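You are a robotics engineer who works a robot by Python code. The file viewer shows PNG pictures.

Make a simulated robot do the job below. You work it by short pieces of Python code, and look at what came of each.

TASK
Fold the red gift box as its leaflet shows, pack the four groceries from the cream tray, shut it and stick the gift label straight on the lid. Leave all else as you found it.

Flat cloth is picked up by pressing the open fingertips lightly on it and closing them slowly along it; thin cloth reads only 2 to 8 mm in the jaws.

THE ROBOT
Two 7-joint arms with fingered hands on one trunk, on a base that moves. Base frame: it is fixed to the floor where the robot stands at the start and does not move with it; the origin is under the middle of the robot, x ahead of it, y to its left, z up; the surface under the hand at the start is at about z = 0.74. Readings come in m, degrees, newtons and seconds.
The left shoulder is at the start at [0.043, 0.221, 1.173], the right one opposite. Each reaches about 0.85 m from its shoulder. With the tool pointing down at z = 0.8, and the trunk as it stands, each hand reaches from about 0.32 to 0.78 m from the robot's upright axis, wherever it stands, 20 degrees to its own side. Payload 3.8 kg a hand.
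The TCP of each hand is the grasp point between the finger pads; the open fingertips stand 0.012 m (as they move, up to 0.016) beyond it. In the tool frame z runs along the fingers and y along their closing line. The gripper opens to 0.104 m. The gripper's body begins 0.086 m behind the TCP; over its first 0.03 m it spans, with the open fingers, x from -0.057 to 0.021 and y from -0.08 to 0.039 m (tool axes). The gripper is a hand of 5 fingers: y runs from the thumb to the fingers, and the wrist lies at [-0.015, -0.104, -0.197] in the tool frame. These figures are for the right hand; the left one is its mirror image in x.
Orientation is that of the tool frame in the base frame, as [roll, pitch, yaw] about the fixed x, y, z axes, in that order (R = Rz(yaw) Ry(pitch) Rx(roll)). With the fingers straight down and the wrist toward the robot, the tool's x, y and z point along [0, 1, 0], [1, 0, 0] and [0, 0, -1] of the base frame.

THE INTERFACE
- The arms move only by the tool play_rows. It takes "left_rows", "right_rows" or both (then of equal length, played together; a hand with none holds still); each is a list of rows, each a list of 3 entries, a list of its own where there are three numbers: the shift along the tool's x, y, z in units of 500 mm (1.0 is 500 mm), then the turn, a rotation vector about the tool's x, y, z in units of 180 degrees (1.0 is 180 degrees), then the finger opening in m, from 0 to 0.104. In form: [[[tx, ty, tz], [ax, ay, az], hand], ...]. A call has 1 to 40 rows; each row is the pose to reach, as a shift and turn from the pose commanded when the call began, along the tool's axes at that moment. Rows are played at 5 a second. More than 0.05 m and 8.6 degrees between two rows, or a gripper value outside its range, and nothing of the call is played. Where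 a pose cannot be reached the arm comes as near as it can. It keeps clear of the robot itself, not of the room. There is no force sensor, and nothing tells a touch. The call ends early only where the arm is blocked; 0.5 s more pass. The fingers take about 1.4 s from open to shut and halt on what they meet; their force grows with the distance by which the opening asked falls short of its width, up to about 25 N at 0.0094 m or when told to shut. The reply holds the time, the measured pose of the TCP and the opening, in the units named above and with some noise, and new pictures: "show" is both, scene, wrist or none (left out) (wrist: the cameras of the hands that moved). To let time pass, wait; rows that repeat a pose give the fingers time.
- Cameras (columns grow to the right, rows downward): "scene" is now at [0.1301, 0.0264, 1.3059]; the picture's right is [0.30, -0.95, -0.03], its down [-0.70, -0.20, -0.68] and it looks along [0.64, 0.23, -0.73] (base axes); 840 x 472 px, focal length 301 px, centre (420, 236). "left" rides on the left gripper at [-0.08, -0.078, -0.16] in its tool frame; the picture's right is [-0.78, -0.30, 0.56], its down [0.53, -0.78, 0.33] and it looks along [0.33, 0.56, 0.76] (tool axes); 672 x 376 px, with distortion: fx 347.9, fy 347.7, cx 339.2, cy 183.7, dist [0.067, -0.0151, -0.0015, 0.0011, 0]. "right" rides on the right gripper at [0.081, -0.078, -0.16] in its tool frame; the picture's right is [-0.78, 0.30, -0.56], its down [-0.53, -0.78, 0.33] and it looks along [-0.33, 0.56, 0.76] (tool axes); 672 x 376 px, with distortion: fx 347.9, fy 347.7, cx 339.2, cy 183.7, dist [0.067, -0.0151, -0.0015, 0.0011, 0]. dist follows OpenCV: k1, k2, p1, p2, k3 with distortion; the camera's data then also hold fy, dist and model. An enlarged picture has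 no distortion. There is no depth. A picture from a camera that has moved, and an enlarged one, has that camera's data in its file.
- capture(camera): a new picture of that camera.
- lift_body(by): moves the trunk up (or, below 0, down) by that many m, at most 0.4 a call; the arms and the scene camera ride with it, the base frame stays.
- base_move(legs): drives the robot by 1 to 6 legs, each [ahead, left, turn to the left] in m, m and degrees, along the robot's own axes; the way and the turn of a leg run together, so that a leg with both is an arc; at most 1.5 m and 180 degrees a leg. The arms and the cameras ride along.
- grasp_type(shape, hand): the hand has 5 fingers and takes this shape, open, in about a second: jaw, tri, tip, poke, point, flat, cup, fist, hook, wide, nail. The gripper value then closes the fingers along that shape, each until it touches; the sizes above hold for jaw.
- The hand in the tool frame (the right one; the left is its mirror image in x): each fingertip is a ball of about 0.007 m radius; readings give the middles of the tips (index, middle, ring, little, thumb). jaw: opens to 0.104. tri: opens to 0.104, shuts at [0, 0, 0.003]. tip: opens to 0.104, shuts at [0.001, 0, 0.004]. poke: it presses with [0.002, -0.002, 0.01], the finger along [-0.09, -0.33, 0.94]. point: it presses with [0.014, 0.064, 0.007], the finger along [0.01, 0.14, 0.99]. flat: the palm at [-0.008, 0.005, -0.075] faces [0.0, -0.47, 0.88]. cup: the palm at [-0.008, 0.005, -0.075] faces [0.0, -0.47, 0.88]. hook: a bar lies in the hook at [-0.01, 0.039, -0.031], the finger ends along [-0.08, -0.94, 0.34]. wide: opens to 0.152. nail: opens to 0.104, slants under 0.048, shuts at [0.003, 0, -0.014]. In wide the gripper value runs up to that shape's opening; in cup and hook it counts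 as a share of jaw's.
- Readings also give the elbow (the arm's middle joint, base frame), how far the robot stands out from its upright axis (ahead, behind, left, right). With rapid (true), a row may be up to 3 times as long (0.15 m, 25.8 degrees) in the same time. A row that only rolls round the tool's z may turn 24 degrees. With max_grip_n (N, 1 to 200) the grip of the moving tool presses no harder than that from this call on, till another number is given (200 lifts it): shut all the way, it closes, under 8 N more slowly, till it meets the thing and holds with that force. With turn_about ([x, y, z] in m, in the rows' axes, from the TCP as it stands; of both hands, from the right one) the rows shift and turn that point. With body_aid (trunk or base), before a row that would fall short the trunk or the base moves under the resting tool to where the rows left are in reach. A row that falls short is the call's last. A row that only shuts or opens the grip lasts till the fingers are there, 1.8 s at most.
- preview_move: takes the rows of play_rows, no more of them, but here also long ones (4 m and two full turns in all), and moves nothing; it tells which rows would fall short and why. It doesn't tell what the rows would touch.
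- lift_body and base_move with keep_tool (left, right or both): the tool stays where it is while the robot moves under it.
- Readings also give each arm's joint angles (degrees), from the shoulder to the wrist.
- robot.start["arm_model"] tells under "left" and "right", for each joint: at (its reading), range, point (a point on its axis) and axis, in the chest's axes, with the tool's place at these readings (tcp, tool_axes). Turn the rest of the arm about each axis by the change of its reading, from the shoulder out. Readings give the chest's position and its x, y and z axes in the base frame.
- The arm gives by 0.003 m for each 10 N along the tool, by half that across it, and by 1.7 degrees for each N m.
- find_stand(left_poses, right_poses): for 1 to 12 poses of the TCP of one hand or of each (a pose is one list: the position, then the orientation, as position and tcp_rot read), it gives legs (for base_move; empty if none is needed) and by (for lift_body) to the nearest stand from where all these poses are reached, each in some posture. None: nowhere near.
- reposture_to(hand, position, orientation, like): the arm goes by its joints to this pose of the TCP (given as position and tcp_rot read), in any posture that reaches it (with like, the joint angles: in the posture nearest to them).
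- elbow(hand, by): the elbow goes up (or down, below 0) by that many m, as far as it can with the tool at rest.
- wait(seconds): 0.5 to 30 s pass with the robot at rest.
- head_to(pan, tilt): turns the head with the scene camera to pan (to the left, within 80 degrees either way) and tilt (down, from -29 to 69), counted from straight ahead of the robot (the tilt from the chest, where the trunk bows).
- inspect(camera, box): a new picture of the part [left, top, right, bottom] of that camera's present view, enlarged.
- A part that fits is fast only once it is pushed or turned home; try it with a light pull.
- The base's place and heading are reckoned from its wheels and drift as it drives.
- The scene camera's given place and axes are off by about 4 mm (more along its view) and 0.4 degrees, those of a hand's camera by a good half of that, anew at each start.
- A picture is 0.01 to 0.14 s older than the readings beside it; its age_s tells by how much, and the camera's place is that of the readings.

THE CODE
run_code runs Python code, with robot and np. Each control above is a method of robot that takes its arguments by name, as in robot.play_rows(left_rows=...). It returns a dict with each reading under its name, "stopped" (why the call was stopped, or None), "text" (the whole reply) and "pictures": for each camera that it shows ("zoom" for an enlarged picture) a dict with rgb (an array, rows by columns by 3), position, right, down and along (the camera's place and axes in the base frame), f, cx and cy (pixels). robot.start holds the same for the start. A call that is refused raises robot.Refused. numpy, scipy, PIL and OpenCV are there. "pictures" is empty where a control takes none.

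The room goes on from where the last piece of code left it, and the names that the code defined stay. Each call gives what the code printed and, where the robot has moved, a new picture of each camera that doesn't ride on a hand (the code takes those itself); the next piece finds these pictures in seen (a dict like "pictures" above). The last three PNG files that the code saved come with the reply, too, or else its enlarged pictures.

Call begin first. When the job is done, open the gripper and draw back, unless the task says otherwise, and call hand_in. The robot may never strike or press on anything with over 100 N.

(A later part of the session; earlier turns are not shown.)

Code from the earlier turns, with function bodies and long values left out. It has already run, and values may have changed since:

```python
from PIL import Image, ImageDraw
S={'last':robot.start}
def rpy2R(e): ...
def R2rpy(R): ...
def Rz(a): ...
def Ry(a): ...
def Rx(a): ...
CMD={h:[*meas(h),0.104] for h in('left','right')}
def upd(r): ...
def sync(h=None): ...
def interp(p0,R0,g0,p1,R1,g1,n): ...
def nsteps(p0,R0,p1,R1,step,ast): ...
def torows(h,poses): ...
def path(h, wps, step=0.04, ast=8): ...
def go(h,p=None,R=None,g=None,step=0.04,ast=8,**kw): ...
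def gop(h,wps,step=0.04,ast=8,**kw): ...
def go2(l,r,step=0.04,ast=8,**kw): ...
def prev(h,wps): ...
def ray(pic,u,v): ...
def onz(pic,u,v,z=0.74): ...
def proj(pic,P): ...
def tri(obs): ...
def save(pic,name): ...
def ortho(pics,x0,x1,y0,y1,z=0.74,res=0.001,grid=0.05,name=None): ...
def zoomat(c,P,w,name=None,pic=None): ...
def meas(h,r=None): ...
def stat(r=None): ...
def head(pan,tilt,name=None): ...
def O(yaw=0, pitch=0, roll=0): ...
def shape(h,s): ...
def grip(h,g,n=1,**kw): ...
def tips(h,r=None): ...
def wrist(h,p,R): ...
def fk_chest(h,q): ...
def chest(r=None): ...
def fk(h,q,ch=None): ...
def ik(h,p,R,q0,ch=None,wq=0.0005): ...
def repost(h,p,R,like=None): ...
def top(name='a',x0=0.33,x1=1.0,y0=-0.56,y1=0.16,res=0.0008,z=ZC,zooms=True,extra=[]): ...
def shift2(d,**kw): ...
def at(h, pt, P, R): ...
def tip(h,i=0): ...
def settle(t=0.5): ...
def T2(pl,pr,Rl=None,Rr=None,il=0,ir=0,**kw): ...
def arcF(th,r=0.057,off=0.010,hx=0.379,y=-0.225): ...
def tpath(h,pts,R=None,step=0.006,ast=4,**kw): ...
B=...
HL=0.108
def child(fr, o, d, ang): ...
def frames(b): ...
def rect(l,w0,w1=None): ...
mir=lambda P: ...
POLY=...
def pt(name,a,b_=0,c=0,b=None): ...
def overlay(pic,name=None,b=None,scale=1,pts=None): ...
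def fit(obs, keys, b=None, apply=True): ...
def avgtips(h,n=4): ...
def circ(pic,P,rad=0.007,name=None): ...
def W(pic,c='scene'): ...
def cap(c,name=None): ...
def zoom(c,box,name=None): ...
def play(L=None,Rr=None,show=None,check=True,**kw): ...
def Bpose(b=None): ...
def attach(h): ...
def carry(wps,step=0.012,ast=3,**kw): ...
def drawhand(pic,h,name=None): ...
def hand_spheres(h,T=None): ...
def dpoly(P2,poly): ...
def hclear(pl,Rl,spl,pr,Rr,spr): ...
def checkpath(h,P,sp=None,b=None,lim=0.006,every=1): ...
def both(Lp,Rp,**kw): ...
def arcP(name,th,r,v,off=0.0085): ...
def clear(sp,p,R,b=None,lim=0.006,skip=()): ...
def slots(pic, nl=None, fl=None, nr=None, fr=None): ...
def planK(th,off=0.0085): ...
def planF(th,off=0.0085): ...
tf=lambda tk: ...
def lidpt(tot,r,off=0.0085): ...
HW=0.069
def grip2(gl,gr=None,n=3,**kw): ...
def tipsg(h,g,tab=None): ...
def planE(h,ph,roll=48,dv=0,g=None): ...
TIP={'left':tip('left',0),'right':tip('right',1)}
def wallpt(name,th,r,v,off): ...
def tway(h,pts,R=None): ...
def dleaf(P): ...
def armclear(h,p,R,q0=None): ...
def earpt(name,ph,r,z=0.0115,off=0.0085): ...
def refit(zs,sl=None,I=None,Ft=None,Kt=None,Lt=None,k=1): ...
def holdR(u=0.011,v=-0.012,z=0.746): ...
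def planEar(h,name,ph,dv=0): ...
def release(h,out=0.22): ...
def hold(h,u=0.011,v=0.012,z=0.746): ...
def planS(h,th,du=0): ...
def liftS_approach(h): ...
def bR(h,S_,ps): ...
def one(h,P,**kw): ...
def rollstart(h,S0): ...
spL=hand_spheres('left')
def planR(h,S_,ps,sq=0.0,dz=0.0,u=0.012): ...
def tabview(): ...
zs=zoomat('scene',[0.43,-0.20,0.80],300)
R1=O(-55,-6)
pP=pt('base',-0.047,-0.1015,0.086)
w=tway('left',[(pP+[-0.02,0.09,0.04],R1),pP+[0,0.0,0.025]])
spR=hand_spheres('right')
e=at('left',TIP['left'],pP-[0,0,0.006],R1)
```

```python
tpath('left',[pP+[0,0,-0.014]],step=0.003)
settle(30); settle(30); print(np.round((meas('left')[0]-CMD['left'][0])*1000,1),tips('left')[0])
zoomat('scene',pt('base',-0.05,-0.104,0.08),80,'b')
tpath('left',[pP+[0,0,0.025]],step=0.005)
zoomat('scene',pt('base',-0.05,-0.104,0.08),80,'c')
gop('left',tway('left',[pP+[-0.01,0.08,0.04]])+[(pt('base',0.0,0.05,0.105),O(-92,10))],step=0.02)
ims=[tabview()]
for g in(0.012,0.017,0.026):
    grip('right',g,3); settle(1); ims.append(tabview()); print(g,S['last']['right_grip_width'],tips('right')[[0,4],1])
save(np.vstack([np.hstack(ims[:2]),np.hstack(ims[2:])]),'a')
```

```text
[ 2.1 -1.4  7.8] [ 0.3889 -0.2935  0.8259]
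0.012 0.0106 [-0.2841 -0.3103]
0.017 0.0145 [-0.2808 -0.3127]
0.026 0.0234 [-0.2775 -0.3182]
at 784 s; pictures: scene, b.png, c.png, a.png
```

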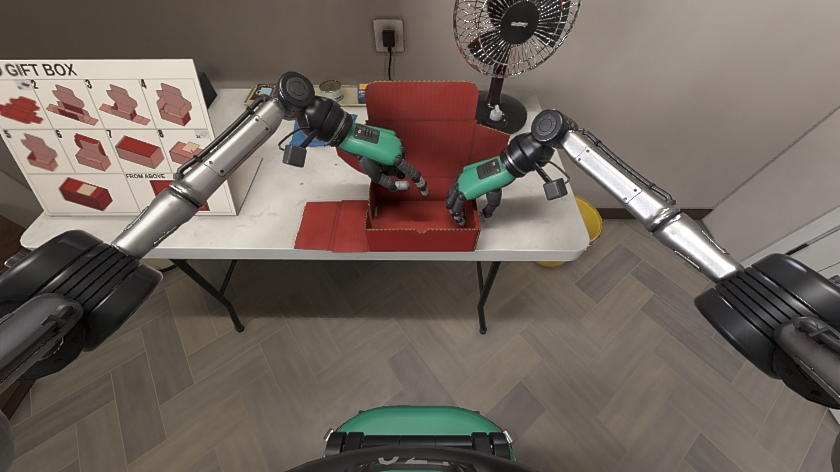

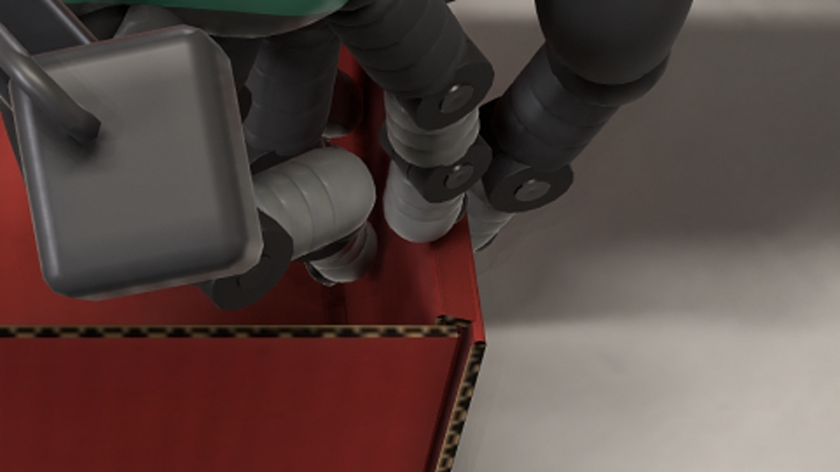

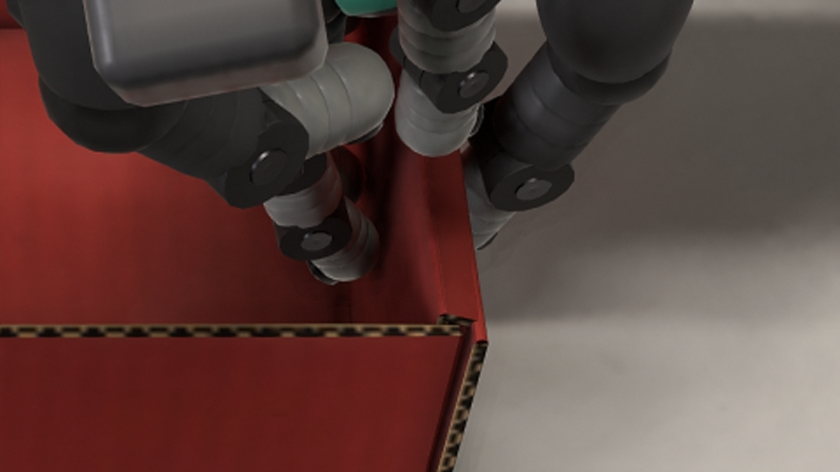

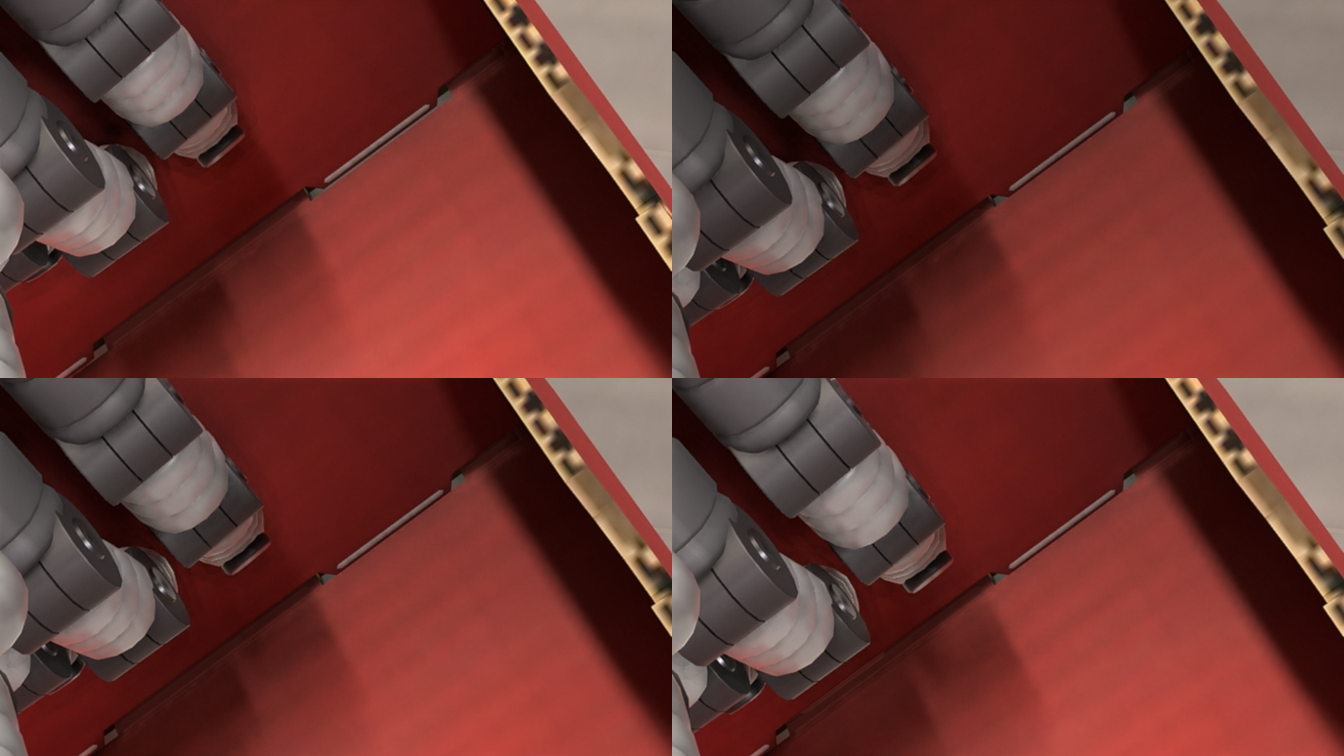

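```python
grip('right',0.035,3); go('right',CMD['right'][0]+[0,0,0.08],step=0.012); go('right',CMD['right'][0]+[-0.03,-0.12,0.0],step=0.025); settle(20)
wl=cap('left'); zoomat('left',pt('base',0.0,-0.1,0.003),150,'a',wl); zoomat('left',pt('base',-0.036,-0.1,0.003),60,'b',wl)
zs=zoomat('scene',[0.43,-0.20,0.80],300); save(zs,'c')
```

```text
at 808 s; pictures: scene, a.png, b.png, c.png
```

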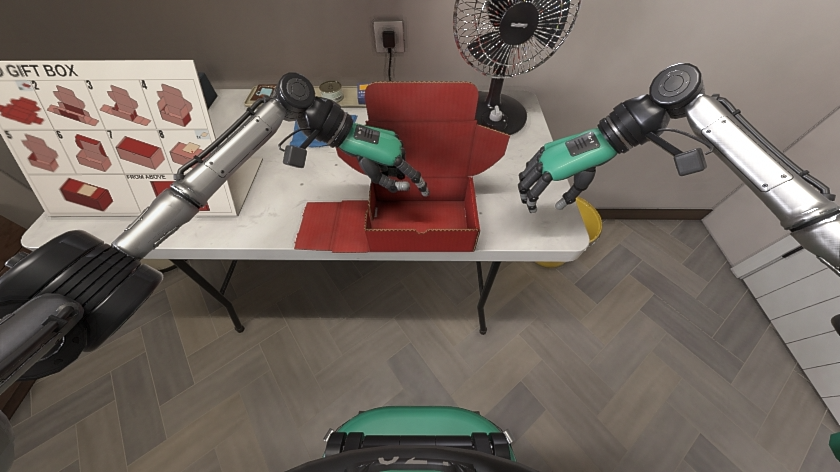

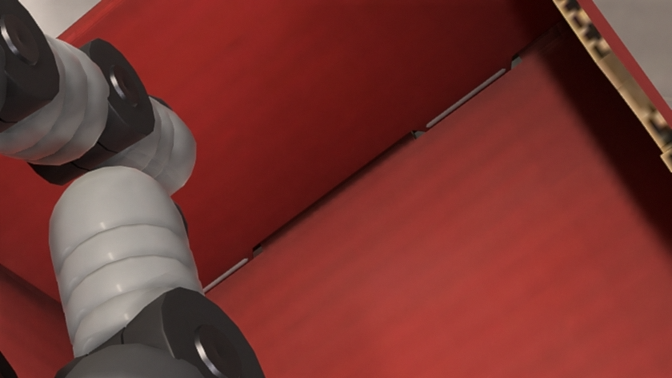

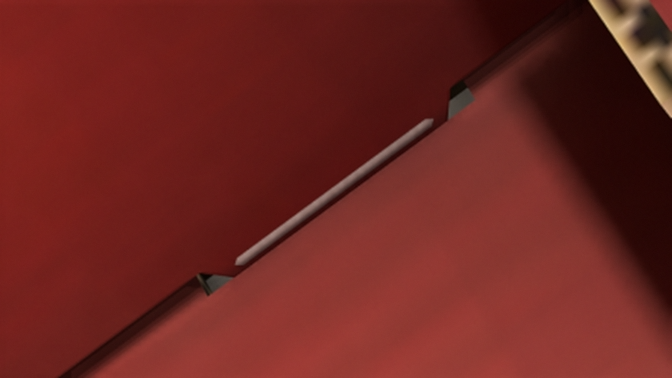

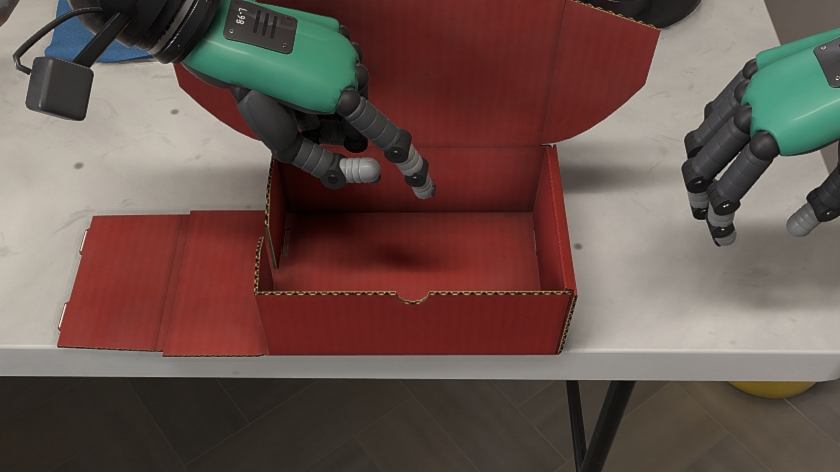

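```python
fit([(zs,58,346,'IL',0.073,0.062),(zs,93,216,'IL',0.073,-0.062),(zs,163,355,'SL',0.076,0.07),(zs,558,354,'base',-HW,-HL)],['x','y','yaw'])
gop('left',[(CMD['left'][0]+[-0.03,0.0,0.03],),([0.36,0.05,0.87],O(-60,20))],step=0.025)
RR=O(92+B['yaw'],0); pG=pt('base',-0.005,-0.1045,0.042)
gop('right',[(pG+[0,0,0.07],RR,0.03)],step=0.02); settle(); sync('right'); go('right',pG,step=0.012); grip('right',0.016,2); grip('right',0.005,3)
go('right',pG+[0.4175-B['x'],0,0.001],step=0.005); go('right',CMD['right'][0]+[0,0,-0.001]); grip('right',0.016,2); grip('right',0.03,2)
go('right',CMD['right'][0]+[0,0,0.075],step=0.015); go('right',CMD['right'][0]+[-0.01,-0.08,0.0],g=0.055,step=0.025); settle()
zs=zoomat('scene',[0.43,-0.17,0.80],300); save(zs,'c')
```

```text
{'x': 0.4355, 'y': -0.1927, 'yaw': -0.1446} resid mm [0.8 1.8 0.6 1. ]
at 825 s; pictures: scene, c.png
```

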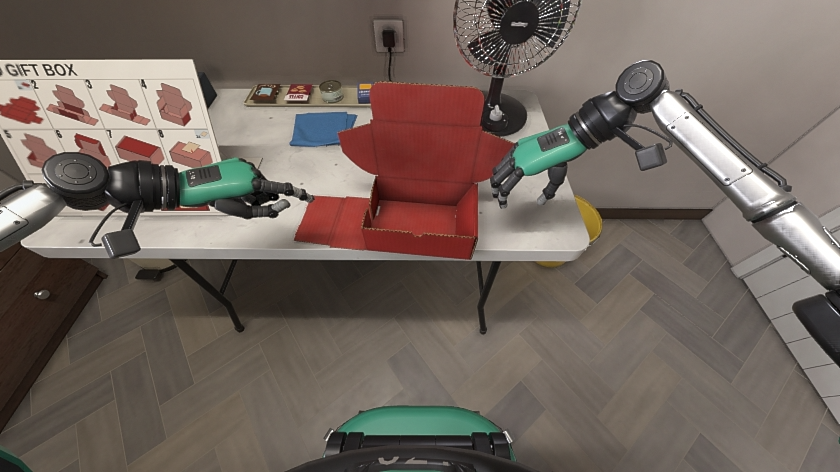

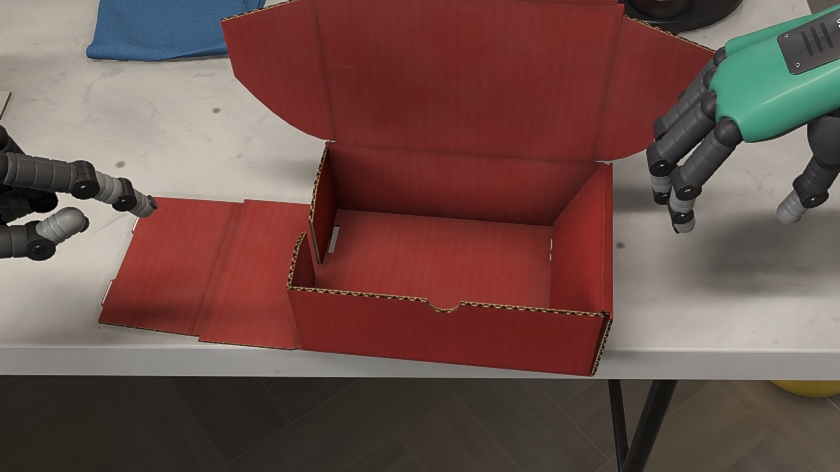

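```python
stat()
s0=cap('scene','s0'); zs=zoomat('scene',pt('base',0,0.02,0.03),330,'zs')
overlay(zs,'ov')
```

```text
left [0.3601 0.0507 0.8678] [ -0.1 -20.5 -60.1] g 0.0957 err mm [ 0.1  0.7 -2.2] ang 0.5 J [8.6, 72.3, -13.6, 110.4, 115.5, -43.7, -59.0] elb [-0.02  0.3   1.06]
right [ 0.4014 -0.3765  0.8594] [-0.2 -0.1 91.7] g 0.0526 err mm [-0.8  0.7  0.4] ang 0.1 J [51.9, 45.6, -40.6, 89.1, 92.2, -83.9, -63.4] elb [ 0.12 -0.6   1.01]
t 825.3 stopped None chest [-0.089 -0.189  1.156]
at 825 s; pictures: s0.png, zs.png, ov.png
```

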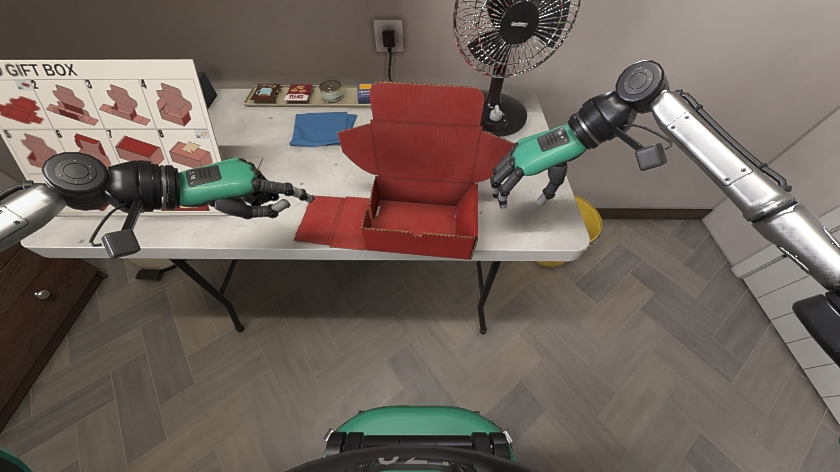

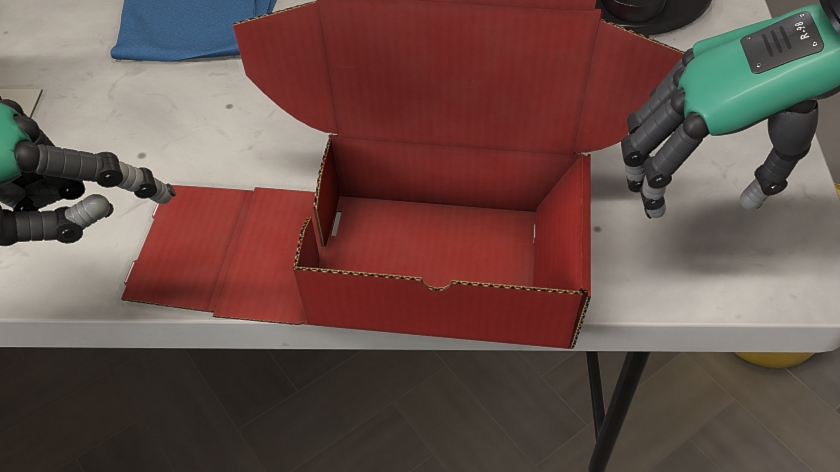

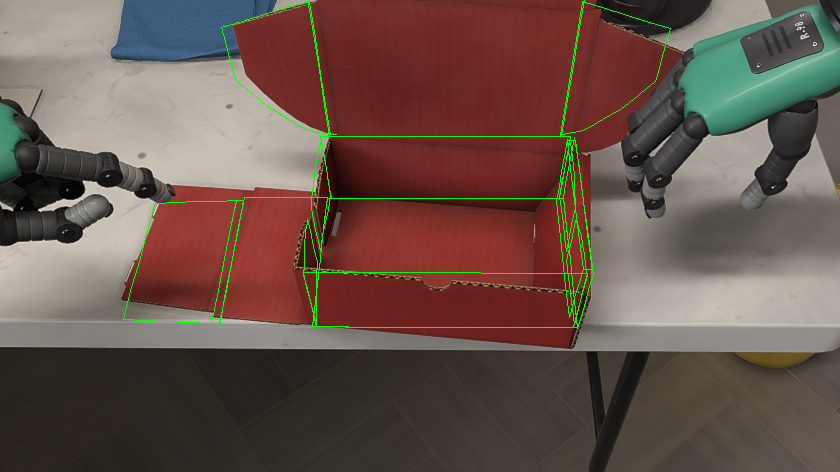

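```python
fit([(zs,122,299,'IL',0.073,0.062),(zs,213,316,'SL',0.076,0.07),(zs,255,187,'SL',0.076,-0.07),(zs,573,347,'base',-HW,-HL),(zs,337,224,'base',0.036,0.1016)],['x','y','yaw'])
overlay(zs,'ov')
z1=zoom('scene',[0,50,230,180],'leaf')
print(POLY)
```

```text
{'x': 0.428, 'y': -0.193, 'yaw': -5.9895} resid mm [0.9 1.  1.1 1.7 0.4]
{'base': [(-0.069, -0.108), (0.069, -0.108), (0.069, 0.108), (-0.069, 0.108)], 'F': [(0, -0.1045), (0.075, -0.1045), (0.075, 0.1045), (0, 0.1045)], 'K': [(0, -0.1045), (0.075, -0.1045), (0.075, 0.1045), (0, 0.1045)], 'lid': [(0, -0.097), (0.134, -0.097), (0.134, 0.097), (0, 0.097)], 'tuck': [(0, -0.092), (0.05, -0.092), (0.067, -0.075), (0.067, 0.075), (0.05, 0.092), (0, 0.092)], 'FL': [(0, 0.003), (0.065, 0.003), (0.065, 0.058), (0.04, 0.07), (0, 0.072)], 'FR': [(0, -0.003), (0.065, -0.003), (0.065, -0.058), (0.04, -0.07), (0, -0.072)], 'KL': [(0, -0.003), (0.065, -0.003), (0.065, -0.058), (0.04, -0.07), (0, -0.072)], 'KR': [(0, 0.003), (0.065, 0.003), (0.065, 0.058), (0.04, 0.07), (0, 0.072)], 'WL': [(0, -0.002), (0.02, -0.008), (0.045, -0.03), (0.067, -0.058), (0.067, -0.105), (0, -0.127)], 'WR': [(0, 0.002), (0.02, 0.008), (0.045, 0.03), (0.067, 0.058), (0.067, 0.105), (0, 0.127)], 'SL': [(0, -0.07), (0.076, -0.07), (0.076, 0.07), (0, 0.07)], 'PL': [(0, -0.066), (0.007, -0.066), (0.007, 0.066), (0, 0.066)], 'IL': [(0, -0.066), (0.073, -0.062), (0.073, 0.062), (0, 0.066)], 'SR': [(0, -0.07), (0.076, -0.07), (0.076, 0.07), (0, 0.07)], 'PR': [(0, -0.066), (0.007, -0.066), (0.007, 0.066), (0, 0.066)], 'IR': [(0, -0.066), (0.073, -0.062), (0.073, 0.062), (0, 0.066)]}
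at 825 s; pictures: ov.png, leaf.png
```

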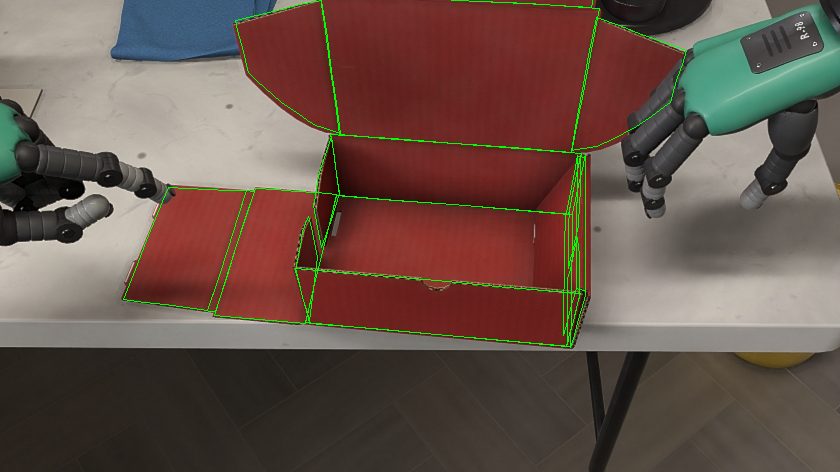

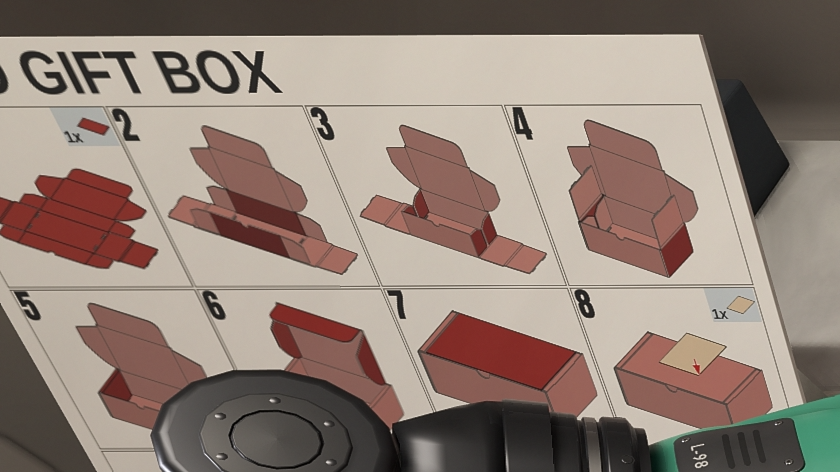

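```python
l0=cap('left','l0'); r0=cap('right','r0')
z=zoomat('scene',pt('base',0,-0.1,0.04),140,'z')
print(l0['position'],r0['position'])
```

```text
[0.2266 0.1242 0.9881] [ 0.3204 -0.4531  1.0204]
at 825 s; pictures: l0.png, r0.png, z.png
```

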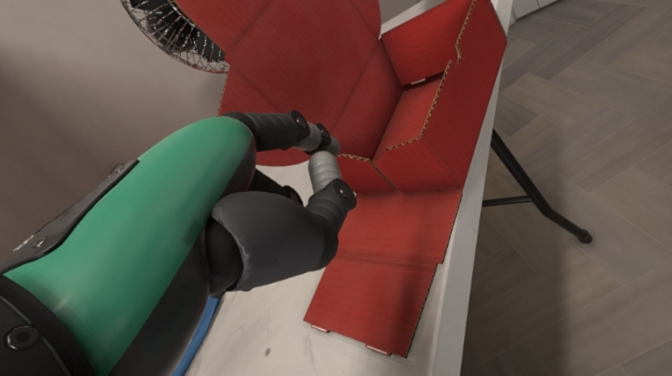

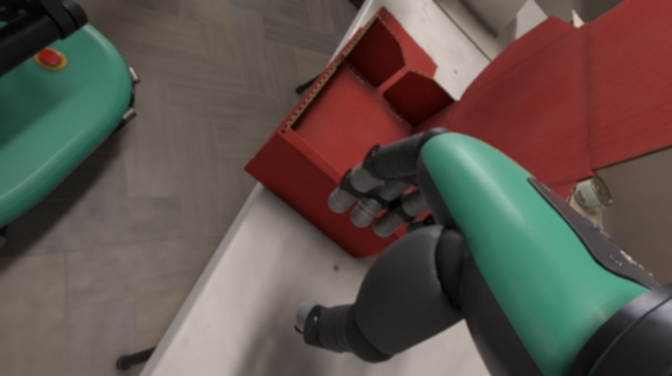

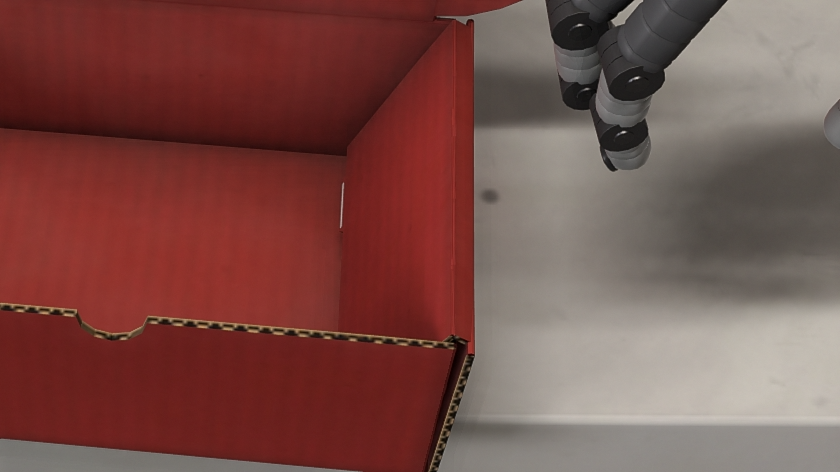

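```python
za=zoomat('left',pt('IL',0.073,0),150,'za')
zb=zoomat('left',pt('base',0.0,-0.09,0.03),150,'zb')
zc=zoomat('right',pt('base',-0.069,-0.104,0.06),112,'zc')
```

```text
at 825 s; pictures: za.png, zb.png, zc.png
```

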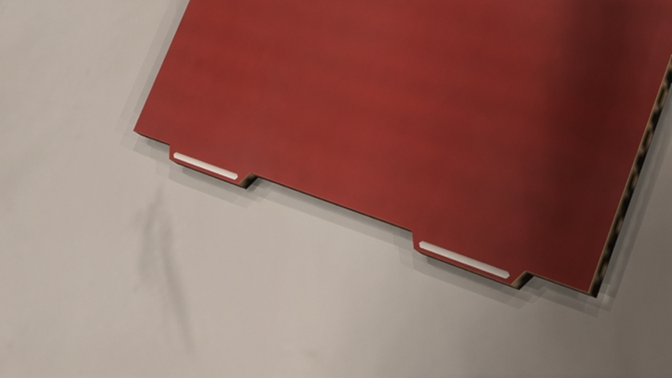

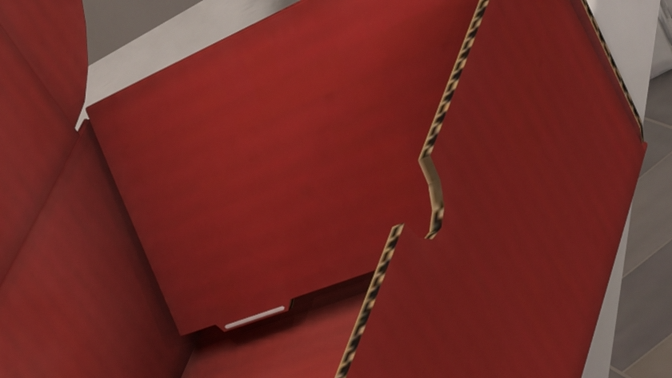

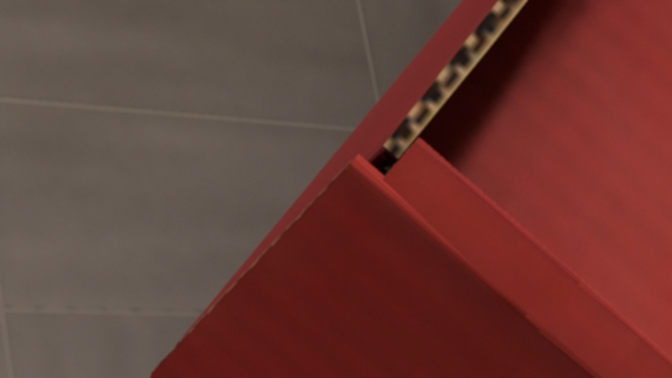

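```python
O_,ex,ey,n=frames(B)['IL']
def loc(pic,u,v,fr,c=0.0015):
    O_,ex,ey,n=fr; o,d=ray(pic,u,v); t=((O_+c*n-o)@n)/(d@n); P=o+t*d-O_; return np.round(np.array([P@ex,P@ey])*1000,1)
for nme,uv in dict(cornerfar=(134,131),cornernear=(590,290),tab1root=(169,144),tab1tip=(170,159),tab1tip2=(240,184),tab1root2=(252,175),tab2root=(412,232),tab2tip=(415,250),tab2tip2=(513,284),tab2root2=(524,272),rod2a=(420,244),rod2b=(509,275),rodw1=(465,256),rodw2=(463,263)).items(): print(nme,loc(za,*uv,frames(B)['IL']))
zd=zoomat('left',pt('IL',0.075,0.036),112,'zd')
Image.fromarray(zd['rgb']).crop((200,100,480,280)).resize((1120,720),Image.BICUBIC).save('zd.png')
Image.fromarray(zb['rgb']).crop((140,250,400,376)).resize((1040,504),Image.BICUBIC).save('zb.png')
```

```text
cornerfar [ 73.  -65.3]
cornernear [72.9 62.8]
tab1root [ 73.1 -52.2]
tab1tip [ 76.  -49.9]
tab1tip2 [ 75.9 -26.2]
tab1root2 [ 73.5 -23.9]
tab2root [73.6 22. ]
tab2tip [76.4 24.1]
tab2tip2 [76.1 47.4]
tab2root2 [73.7 48.9]
rod2a [75.1 24.8]
rod2b [75. 46.]
rodw1 [74.4 35.6]
rodw2 [75.7 35.6]
at 825 s; pictures: zd.png, zb.png
```

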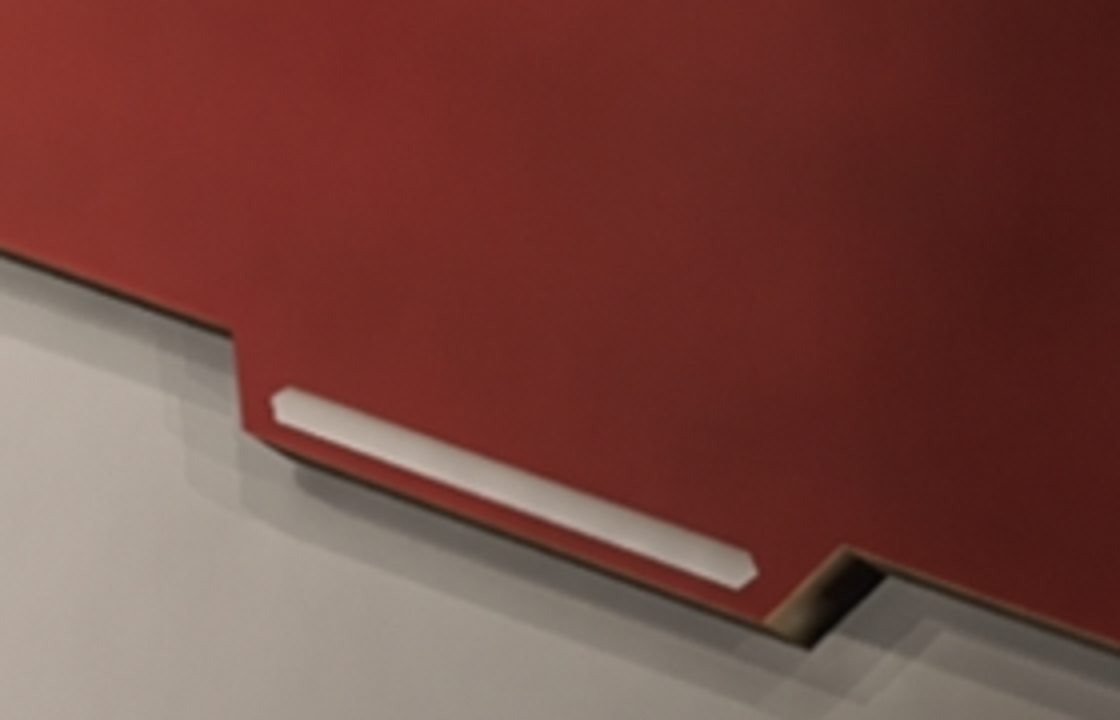

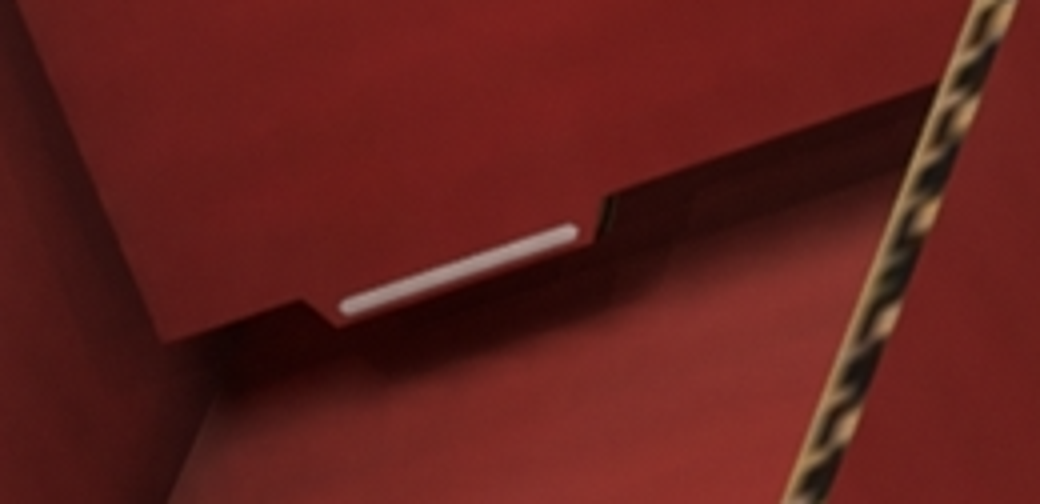

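```python
fit([(zb,178,334,'IR',0.073,0.064),(zb,87,106,'IR',0,0.066)],['IR'])
sp=hand_spheres('right')
for v in (0.012,0.025,0.035,0.042):
    p=pt('base',0.011,-v,0); p[2]=0.746
    print(v,clear(sp,p,O(90+B['yaw'],0),lim=0.008))
print(tips('right'))
```

```text
{'IR': 78.7462} resid mm [2.5 3.9]
0.012 ['base:thumbTip -8', 'K:little 4', 'lid:wrist -3', 'tuck:wrist -0', 'WR:wrist -6', 'table:indexTip -6']
0.025 ['base:thumbTip -8', 'K:little 4', 'lid:palm 2', 'tuck:wrist 7', 'WR:wrist -6', 'IR:thumb -1', 'table:indexTip -6']
0.035 ['base:thumbTip -8', 'K:little 4', 'lid:palm 2', 'WR:wrist -5', 'IR:thumb -10', 'table:indexTip -6']
0.042 ['base:thumbTip -8', 'K:little 4', 'lid:palm 2', 'FR:thumb 6', 'KR:thumb 3', 'WR:wrist -5', 'SR:thumb 7', 'PR:thumb 3', 'IR:thumb -11', 'table:indexTip -6']
[[ 0.3931 -0.3426  0.8551]
 [ 0.4109 -0.3423  0.8557]
 [ 0.4272 -0.3402  0.8585]
 [ 0.4436 -0.3385  0.8724]
 [ 0.403  -0.4123  0.8558]]
at 825 s; pictures: none, as the robot has not moved
```

```python
B.update(PR=80,IR=79)
def Rhold(h,tilt=3):
    s=1 if h=='left' else -1
    return Rz(B['yaw'])@Ry(-tilt)@O(-s*90,0)
def hold2(h,u=0.004,v=0.012,z=0.746,tilt=3,dry=False):
    s=1 if h=='left' else -1; R=Rhold(h,tilt)
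    wps=[(pt('base',-0.025,s*0.17,0.115),R),(pt('base',-0.018,s*v,0.115),),(pt('base',-0.018,s*v,0.03),)]
    p=pt('base',u,s*v,0); p[2]=z
    checkpath(h,path(h,wps+[(pt('base',u,s*v,0.024),),(p,)],0.02),lim=0.005)
    if dry: return
    gop(h,wps,step=0.025); settle(); sync(h)
    go(h,pt('base',u,s*v,0.024),step=0.006); go(h,p,step=0.008)
hold2('right',dry=True)
```

```text
right 17 [ 0.431 -0.205  0.746] ['base:thumbTip -8', 'table:indexTip -6']
at 825 s; pictures: none, as the robot has not moved
```

```python
hold2('right'); settle(); stat()
def dragbox(h,x,y,yaw,step=0.003):
    c0,R0=Bpose(); p,R,g=CMD[h]; q=R0.T@(p-c0); Q=R0.T@R
    n=int(max(np.hypot(x-B['x'],y-B['y'])/step,abs(yaw-B['yaw'])/1.5,1))+1; P=[]
    for t in np.linspace(0,1,n+1)[1:]:
        Rb=Rz(B['yaw']+(yaw-B['yaw'])*t); c=c0+(np.array([x,y,c0[2]])-c0)*t
        P.append((c+Rb@q,Rb@Q,g))
    one(h,P); B.update(x=x,y=y,yaw=yaw)
dragbox('right',0.414,-0.193,2.0); settle(); stat()
zs=zoomat('scene',pt('base',0,0.02,0.03),330,'zs'); overlay(zs,'ov')
```

```text
right 17 [ 0.431 -0.205  0.746] ['base:thumbTip -8', 'table:indexTip -6']
left [0.3591 0.0502 0.8693] [  0.1 -20.3 -60. ] g 0.0957 err mm [-0.9  0.2 -0.7] ang 0.3 J [8.7, 72.2, -13.7, 110.4, 115.4, -43.7, -59.1] elb [-0.02  0.31  1.06]
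right [ 0.4307 -0.2038  0.7548] [-3.1 -0.2 84.3] g 0.0544 err mm [-0.   1.6  8.8] ang 0.2 J [51.8, 22.2, -53.6, 75.8, 72.5, -64.2, -52.1] elb [ 0.16 -0.5   0.96]
t 831.7 stopped None chest [-0.091 -0.188  1.158]
left [0.36   0.0492 0.8688] [  0.1 -20.3 -60. ] g 0.0957 err mm [ 0.  -0.8 -1.2] ang 0.3 J [8.7, 72.2, -13.6, 110.4, 115.4, -43.7, -59.0] elb [-0.02  0.31  1.06]
right [ 0.419  -0.2049  0.755 ] [-3.2 -0.2 92.1] g 0.0525 err mm [ 0.5 -0.1  9. ] ang 0.2 J [52.3, 22.0, -53.8, 75.0, 76.0, -67.7, -60.1] elb [ 0.16 -0.5   0.96]
t 833.9 stopped None chest [-0.092 -0.19   1.158]
at 834 s; pictures: scene, zs.png, ov.png
```

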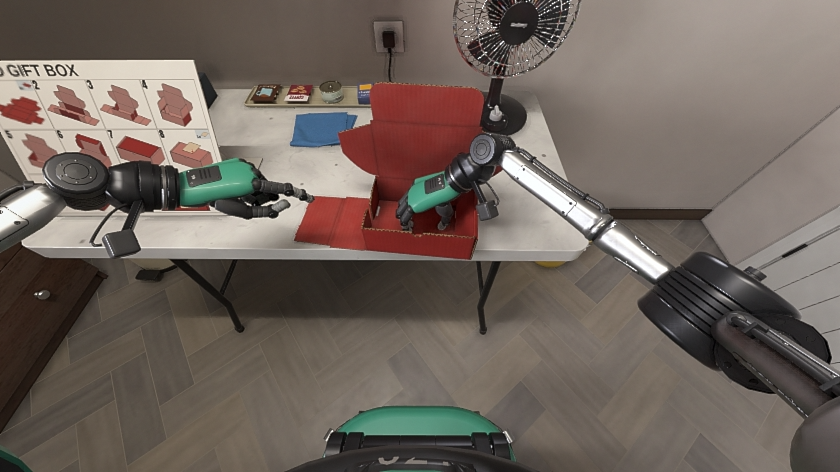

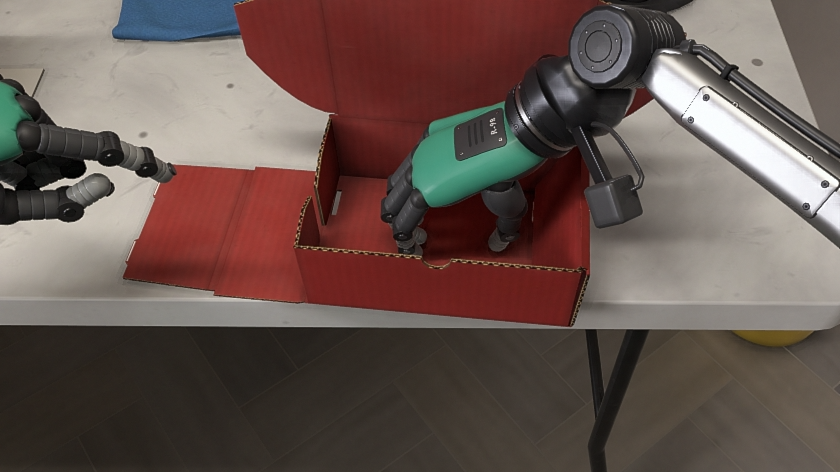

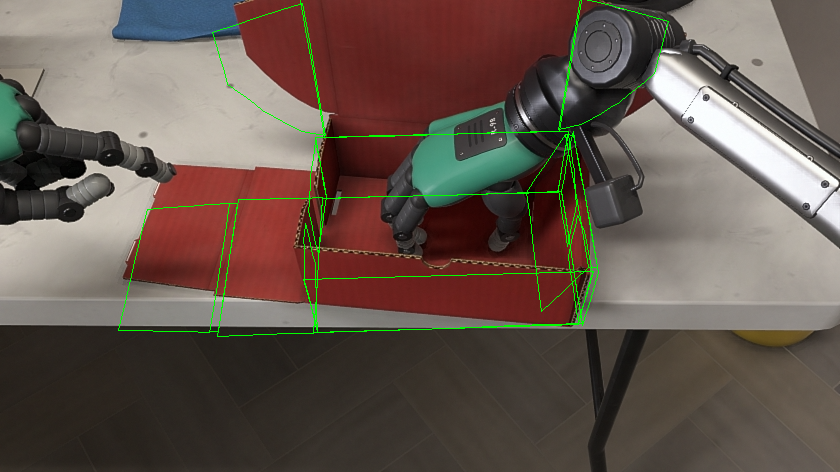

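```python
B.update(x=0.428,y=-0.193,yaw=-5.99)
p=CMD['right'][0].copy(); p[2]=0.772; go('right',p,step=0.008); settle(); sync('right')
sp=hand_spheres('right')
R=Ry(12)@O(88,0)
bt=dict(B); bt.update(x=0.414,yaw=2.0)
for x in (0.375,0.37,0.365,0.362,0.36):
    p=np.array([x,-0.175,0.768]); print(x,clear(sp,p,R,bt,lim=0.008))
p=np.array([0.40,-0.175,0.772]); print(clear(sp,p,R,B,lim=0.008))
T=np.array(S['last']['right_fingertips']); print(T@R.T)
```

```text
0.375 []
0.37 []
0.365 ['F:thumb 7']
0.362 ['F:thumb 4']
0.36 ['F:thumb 2']
['lid:wrist -12', 'tuck:wrist -13', 'WR:wrist -8']
[[-0.0056  0.0356 -0.0032]
 [ 0.0114  0.0335 -0.0073]
 [ 0.0272  0.0345 -0.0069]
 [ 0.0462  0.0353  0.0033]
 [-0.0023 -0.0348 -0.0027]]
at 836 s; pictures: scene
```

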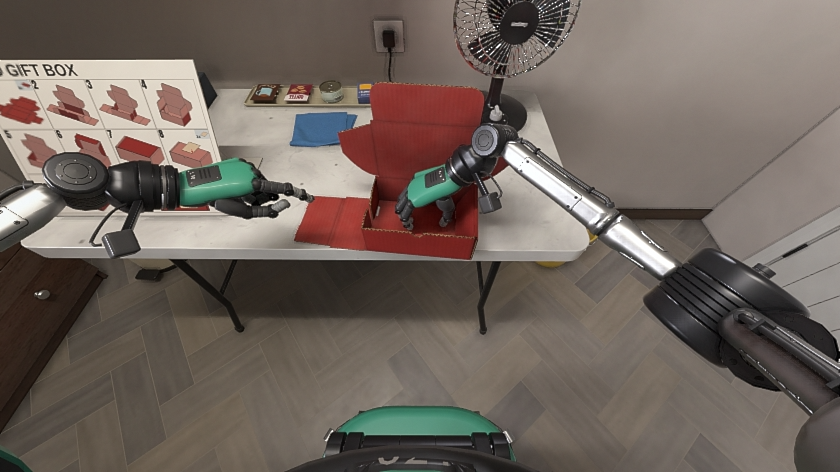

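```python
R=Ry(14)@O(102,0); T=np.array(S['last']['right_fingertips'])
for u in (-0.045,-0.055,-0.060):
    P=pt('base',u,0.068,0.024,b=bt); p=at('right',T[0],P,R); print(u,np.round(p,3),clear(sp,p,R,bt,lim=0.01))
P0=pt('base',-0.045,0.068,0.024); p0=at('right',T[0],P0,R); print(clear(sp,p0,R,B,lim=0.01))
w=[(np.array([0.392,-0.19,0.775]),Ry(2)@O(95,0)),(p0,R)]
checkpath('right',path('right',w,0.01,3))
```

```text
-0.045 [ 0.381 -0.16   0.767] ['lid:wrist -27', 'tuck:wrist -27', 'WR:wrist -15']
-0.055 [ 0.371 -0.16   0.767] ['F:indexTip 5', 'lid:wrist -17', 'tuck:wrist -17', 'WR:wrist -7']
-0.06 [ 0.366 -0.161  0.767] ['F:indexTip 0', 'lid:wrist -12', 'tuck:wrist -12', 'WR:wrist -3']
['lid:wrist -45', 'tuck:wrist -45', 'WR:wrist -11']
right 2 [ 0.392 -0.19   0.775] ['F:index 6']
right 3 [ 0.394 -0.183  0.773] ['lid:wrist 5', 'tuck:wrist 3']
right 4 [ 0.397 -0.176  0.772] ['lid:wrist -8', 'tuck:wrist -9', 'WR:wrist -4']
right 5 [ 0.399 -0.168  0.77 ] ['lid:wrist -21', 'tuck:wrist -22', 'WR:wrist -12']
right 6 [ 0.402 -0.161  0.769] ['lid:wrist -33', 'tuck:wrist -33', 'WR:wrist -14']
right 7 [ 0.404 -0.154  0.767] ['lid:wrist -45', 'tuck:wrist -45', 'WR:wrist -11']
at 836 s; pictures: none, as the robot has not moved
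```

```python
spl=hand_spheres('left'); TIP['left']=tip('left'); print(TIP['left'])
pr=np.array([0.419,-0.215,0.772]); Rr=CMD['right'][1]
for tilt in (8,14,20):
  for yaw,pit in ((-90,0),(-80,0),(-90,10),(-80,10),(-70,0)):
    R=Ry(tilt)@O(yaw,pit)
    P=pt('base',-0.060,0.072,0.02,b=bt); p=at('left',TIP['left'],P,R)
    P0=pt('base',-0.052,0.072,0.02); p0=at('left',TIP['left'],P0,R)
    print(tilt,yaw,pit,clear(spl,p,R,bt,lim=0.006),clear(spl,p0,R,B,lim=0.006),hclear(p,R,spl,pr,Rr,sp))
```

```text
[-0.014   0.0635 -0.0003]
8 -90 0 ['F:thumbTip -0', 'FL:ring -9', 'KL:little -2'] ['F:thumbTip 3', 'FL:middle -9', 'KL:little 5'] (63, 'middle', 'index')
8 -80 0 ['F:thumbTip -6', 'FL:middle -10'] ['F:thumbTip -2', 'FL:middle -10'] (65, 'index', 'index')
8 -90 10 ['F:indexTip 0', 'FL:middle -10', 'KL:little 3'] ['F:thumbTip 3', 'FL:index -9'] (66, 'index', 'index')
8 -80 10 ['F:thumbTip -5', 'FL:index -8'] ['F:thumbTip -4', 'FL:index -8'] (66, 'index', 'index')
8 -70 0 ['F:thumbTip -7', 'FL:middle -10'] ['F:thumbTip -7', 'FL:middle -8'] (65, 'index', 'index')
14 -90 0 ['F:indexTip 0', 'FL:middle -9', 'KL:little -6'] ['FL:middle -9', 'KL:ring -1'] (61, 'middle', 'index')
14 -80 0 ['F:thumbTip -3', 'FL:middle -9', 'KL:little 4'] ['F:thumbTip 1', 'FL:middle -10'] (64, 'index', 'index')
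14 -90 10 ['F:indexTip 0', 'FL:middle -10', 'KL:little 2'] ['F:thumbTip 5', 'FL:index -9', 'KL:ring 4'] (65, 'index', 'index')
14 -80 10 ['F:thumbTip -4', 'FL:index -9'] ['F:thumbTip -1', 'FL:index -8'] (66, 'index', 'index')
14 -70 0 ['F:thumbTip -8', 'FL:middle -10'] ['F:thumbTip -4', 'FL:middle -9'] (65, 'index', 'index')
20 -90 0 ['F:indexTip 0', 'FL:middle -9', 'KL:little -9'] ['FL:middle -9', 'KL:ring -6'] (60, 'middle', 'index')
20 -80 0 ['F:indexTip 0', 'FL:ring -9', 'KL:little 1'] ['F:thumbTip 4', 'FL:middle -10', 'KL:ring 3'] (63, 'index', 'index')
20 -90 10 ['F:indexTip 0', 'FL:middle -10', 'KL:ring -3'] ['FL:index -9', 'KL:ring 2'] (65, 'index', 'index')
20 -80 10 ['F:thumbTip -2', 'FL:index -10'] ['F:thumbTip 1', 'FL:index -8'] (65, 'index', 'index')
20 -70 0 ['F:thumbTip -5', 'FL:middle -10'] ['F:thumb -1', 'FL:middle -10'] (63, 'index', 'index')
at 836 s; pictures: none, as the robot has not moved
```

```python
R=Rz(B['yaw'])@O(0,0)
pF=pt('F',0.05,0,0)+Rz(B['yaw'])@np.array([0,-0.005,0])
w=[(pt('base',-0.02,-0.012,0.035),),(pt('base',-0.022,-0.012,0.115),),(pF+[-0.005,0,0.065],Rz(B['yaw'])@O(45,0)),(pF+[0,0,0.06],R,0.045)]
checkpath('right',path('right',w+[(pF,R)],0.02),lim=0.005)
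gop('right',w,step=0.025); settle(); sync('right'); go('right',pF,R,step=0.015); settle(); stat()
zs=zoomat('scene',pt('base',0,0.02,0.03),330,'zs'); overlay(zs,'ov')
```

```text
left [0.3593 0.0508 0.8686] [  0.  -20.3 -60.1] g 0.0957 err mm [-0.7  0.8 -1.4] ang 0.3 J [8.7, 72.2, -13.6, 110.4, 115.4, -43.7, -59.0] elb [-0.02  0.31  1.06]
right [ 0.3592 -0.1929  0.7907] [ 0.1 -0.1 -5.9] g 0.0449 err mm [-0.3 -2.1 -1.3] ang 0.2 J [38.2, 19.5, -59.2, 109.9, 2.4, -92.8, 65.8] elb [ 0.1  -0.48  0.92]
t 842.1 stopped None chest [-0.091 -0.19   1.159]
at 842 s; pictures: scene, zs.png, ov.png
```

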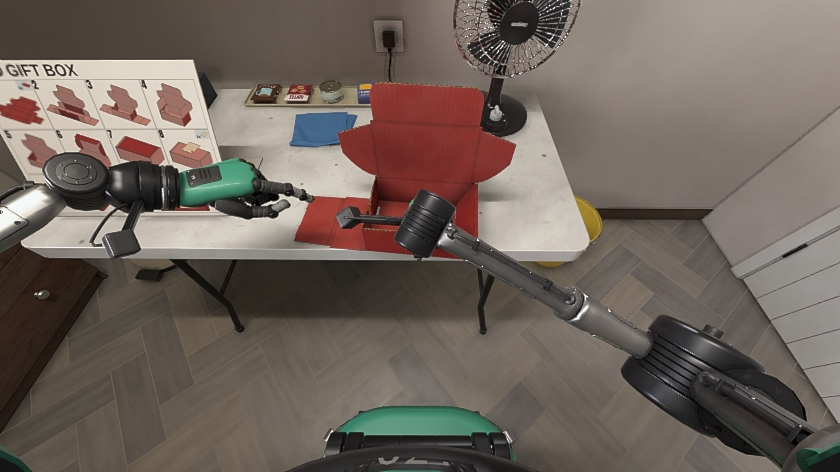

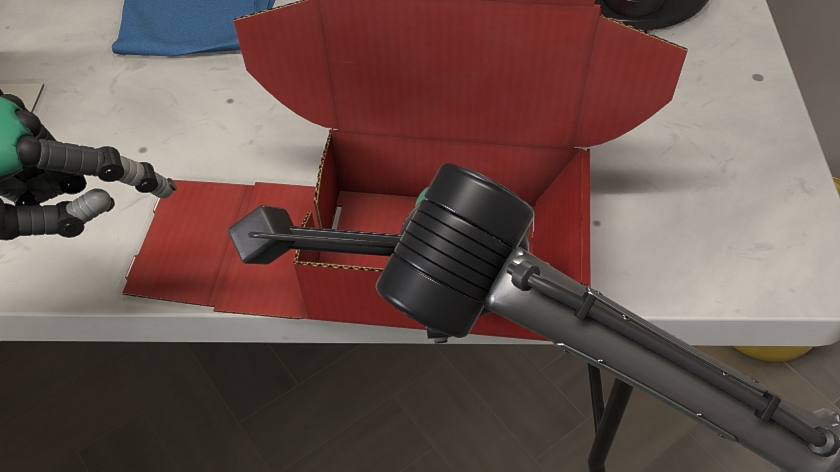

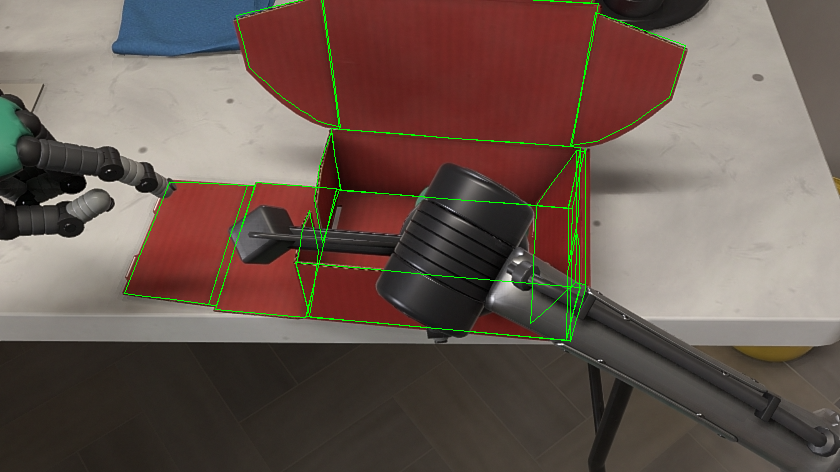

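```python
one('right',[(CMD['right'][0],CMD['right'][1],g) for g in (0.03,0.02,0.012,0.006,0.0)],max_grip_n=10); settle()
print(S['last']['right_grip_width'])
dragbox('right',0.414,-0.193,2.0); settle(); stat()
zs=zoomat('scene',pt('base',0,0.02,0.03),330,'zs'); overlay(zs,'ov')
```

```text
0.0
left [0.3592 0.0509 0.8686] [  0.  -20.3 -60.1] g 0.0957 err mm [-0.8  0.9 -1.4] ang 0.3 J [8.7, 72.2, -13.6, 110.4, 115.4, -43.7, -59.0] elb [-0.02  0.31  1.06]
right [ 0.3457 -0.2003  0.7906] [0.1 0.2 1.6] g 0.0 err mm [-0.1  0.1 -1.4] ang 0.5 J [37.7, 24.9, -60.0, 114.8, 6.5, -88.7, 61.6] elb [ 0.1  -0.51  0.92]
t 848.3 stopped None chest [-0.091 -0.19   1.158]
at 848 s; pictures: scene, zs.png, ov.png
```

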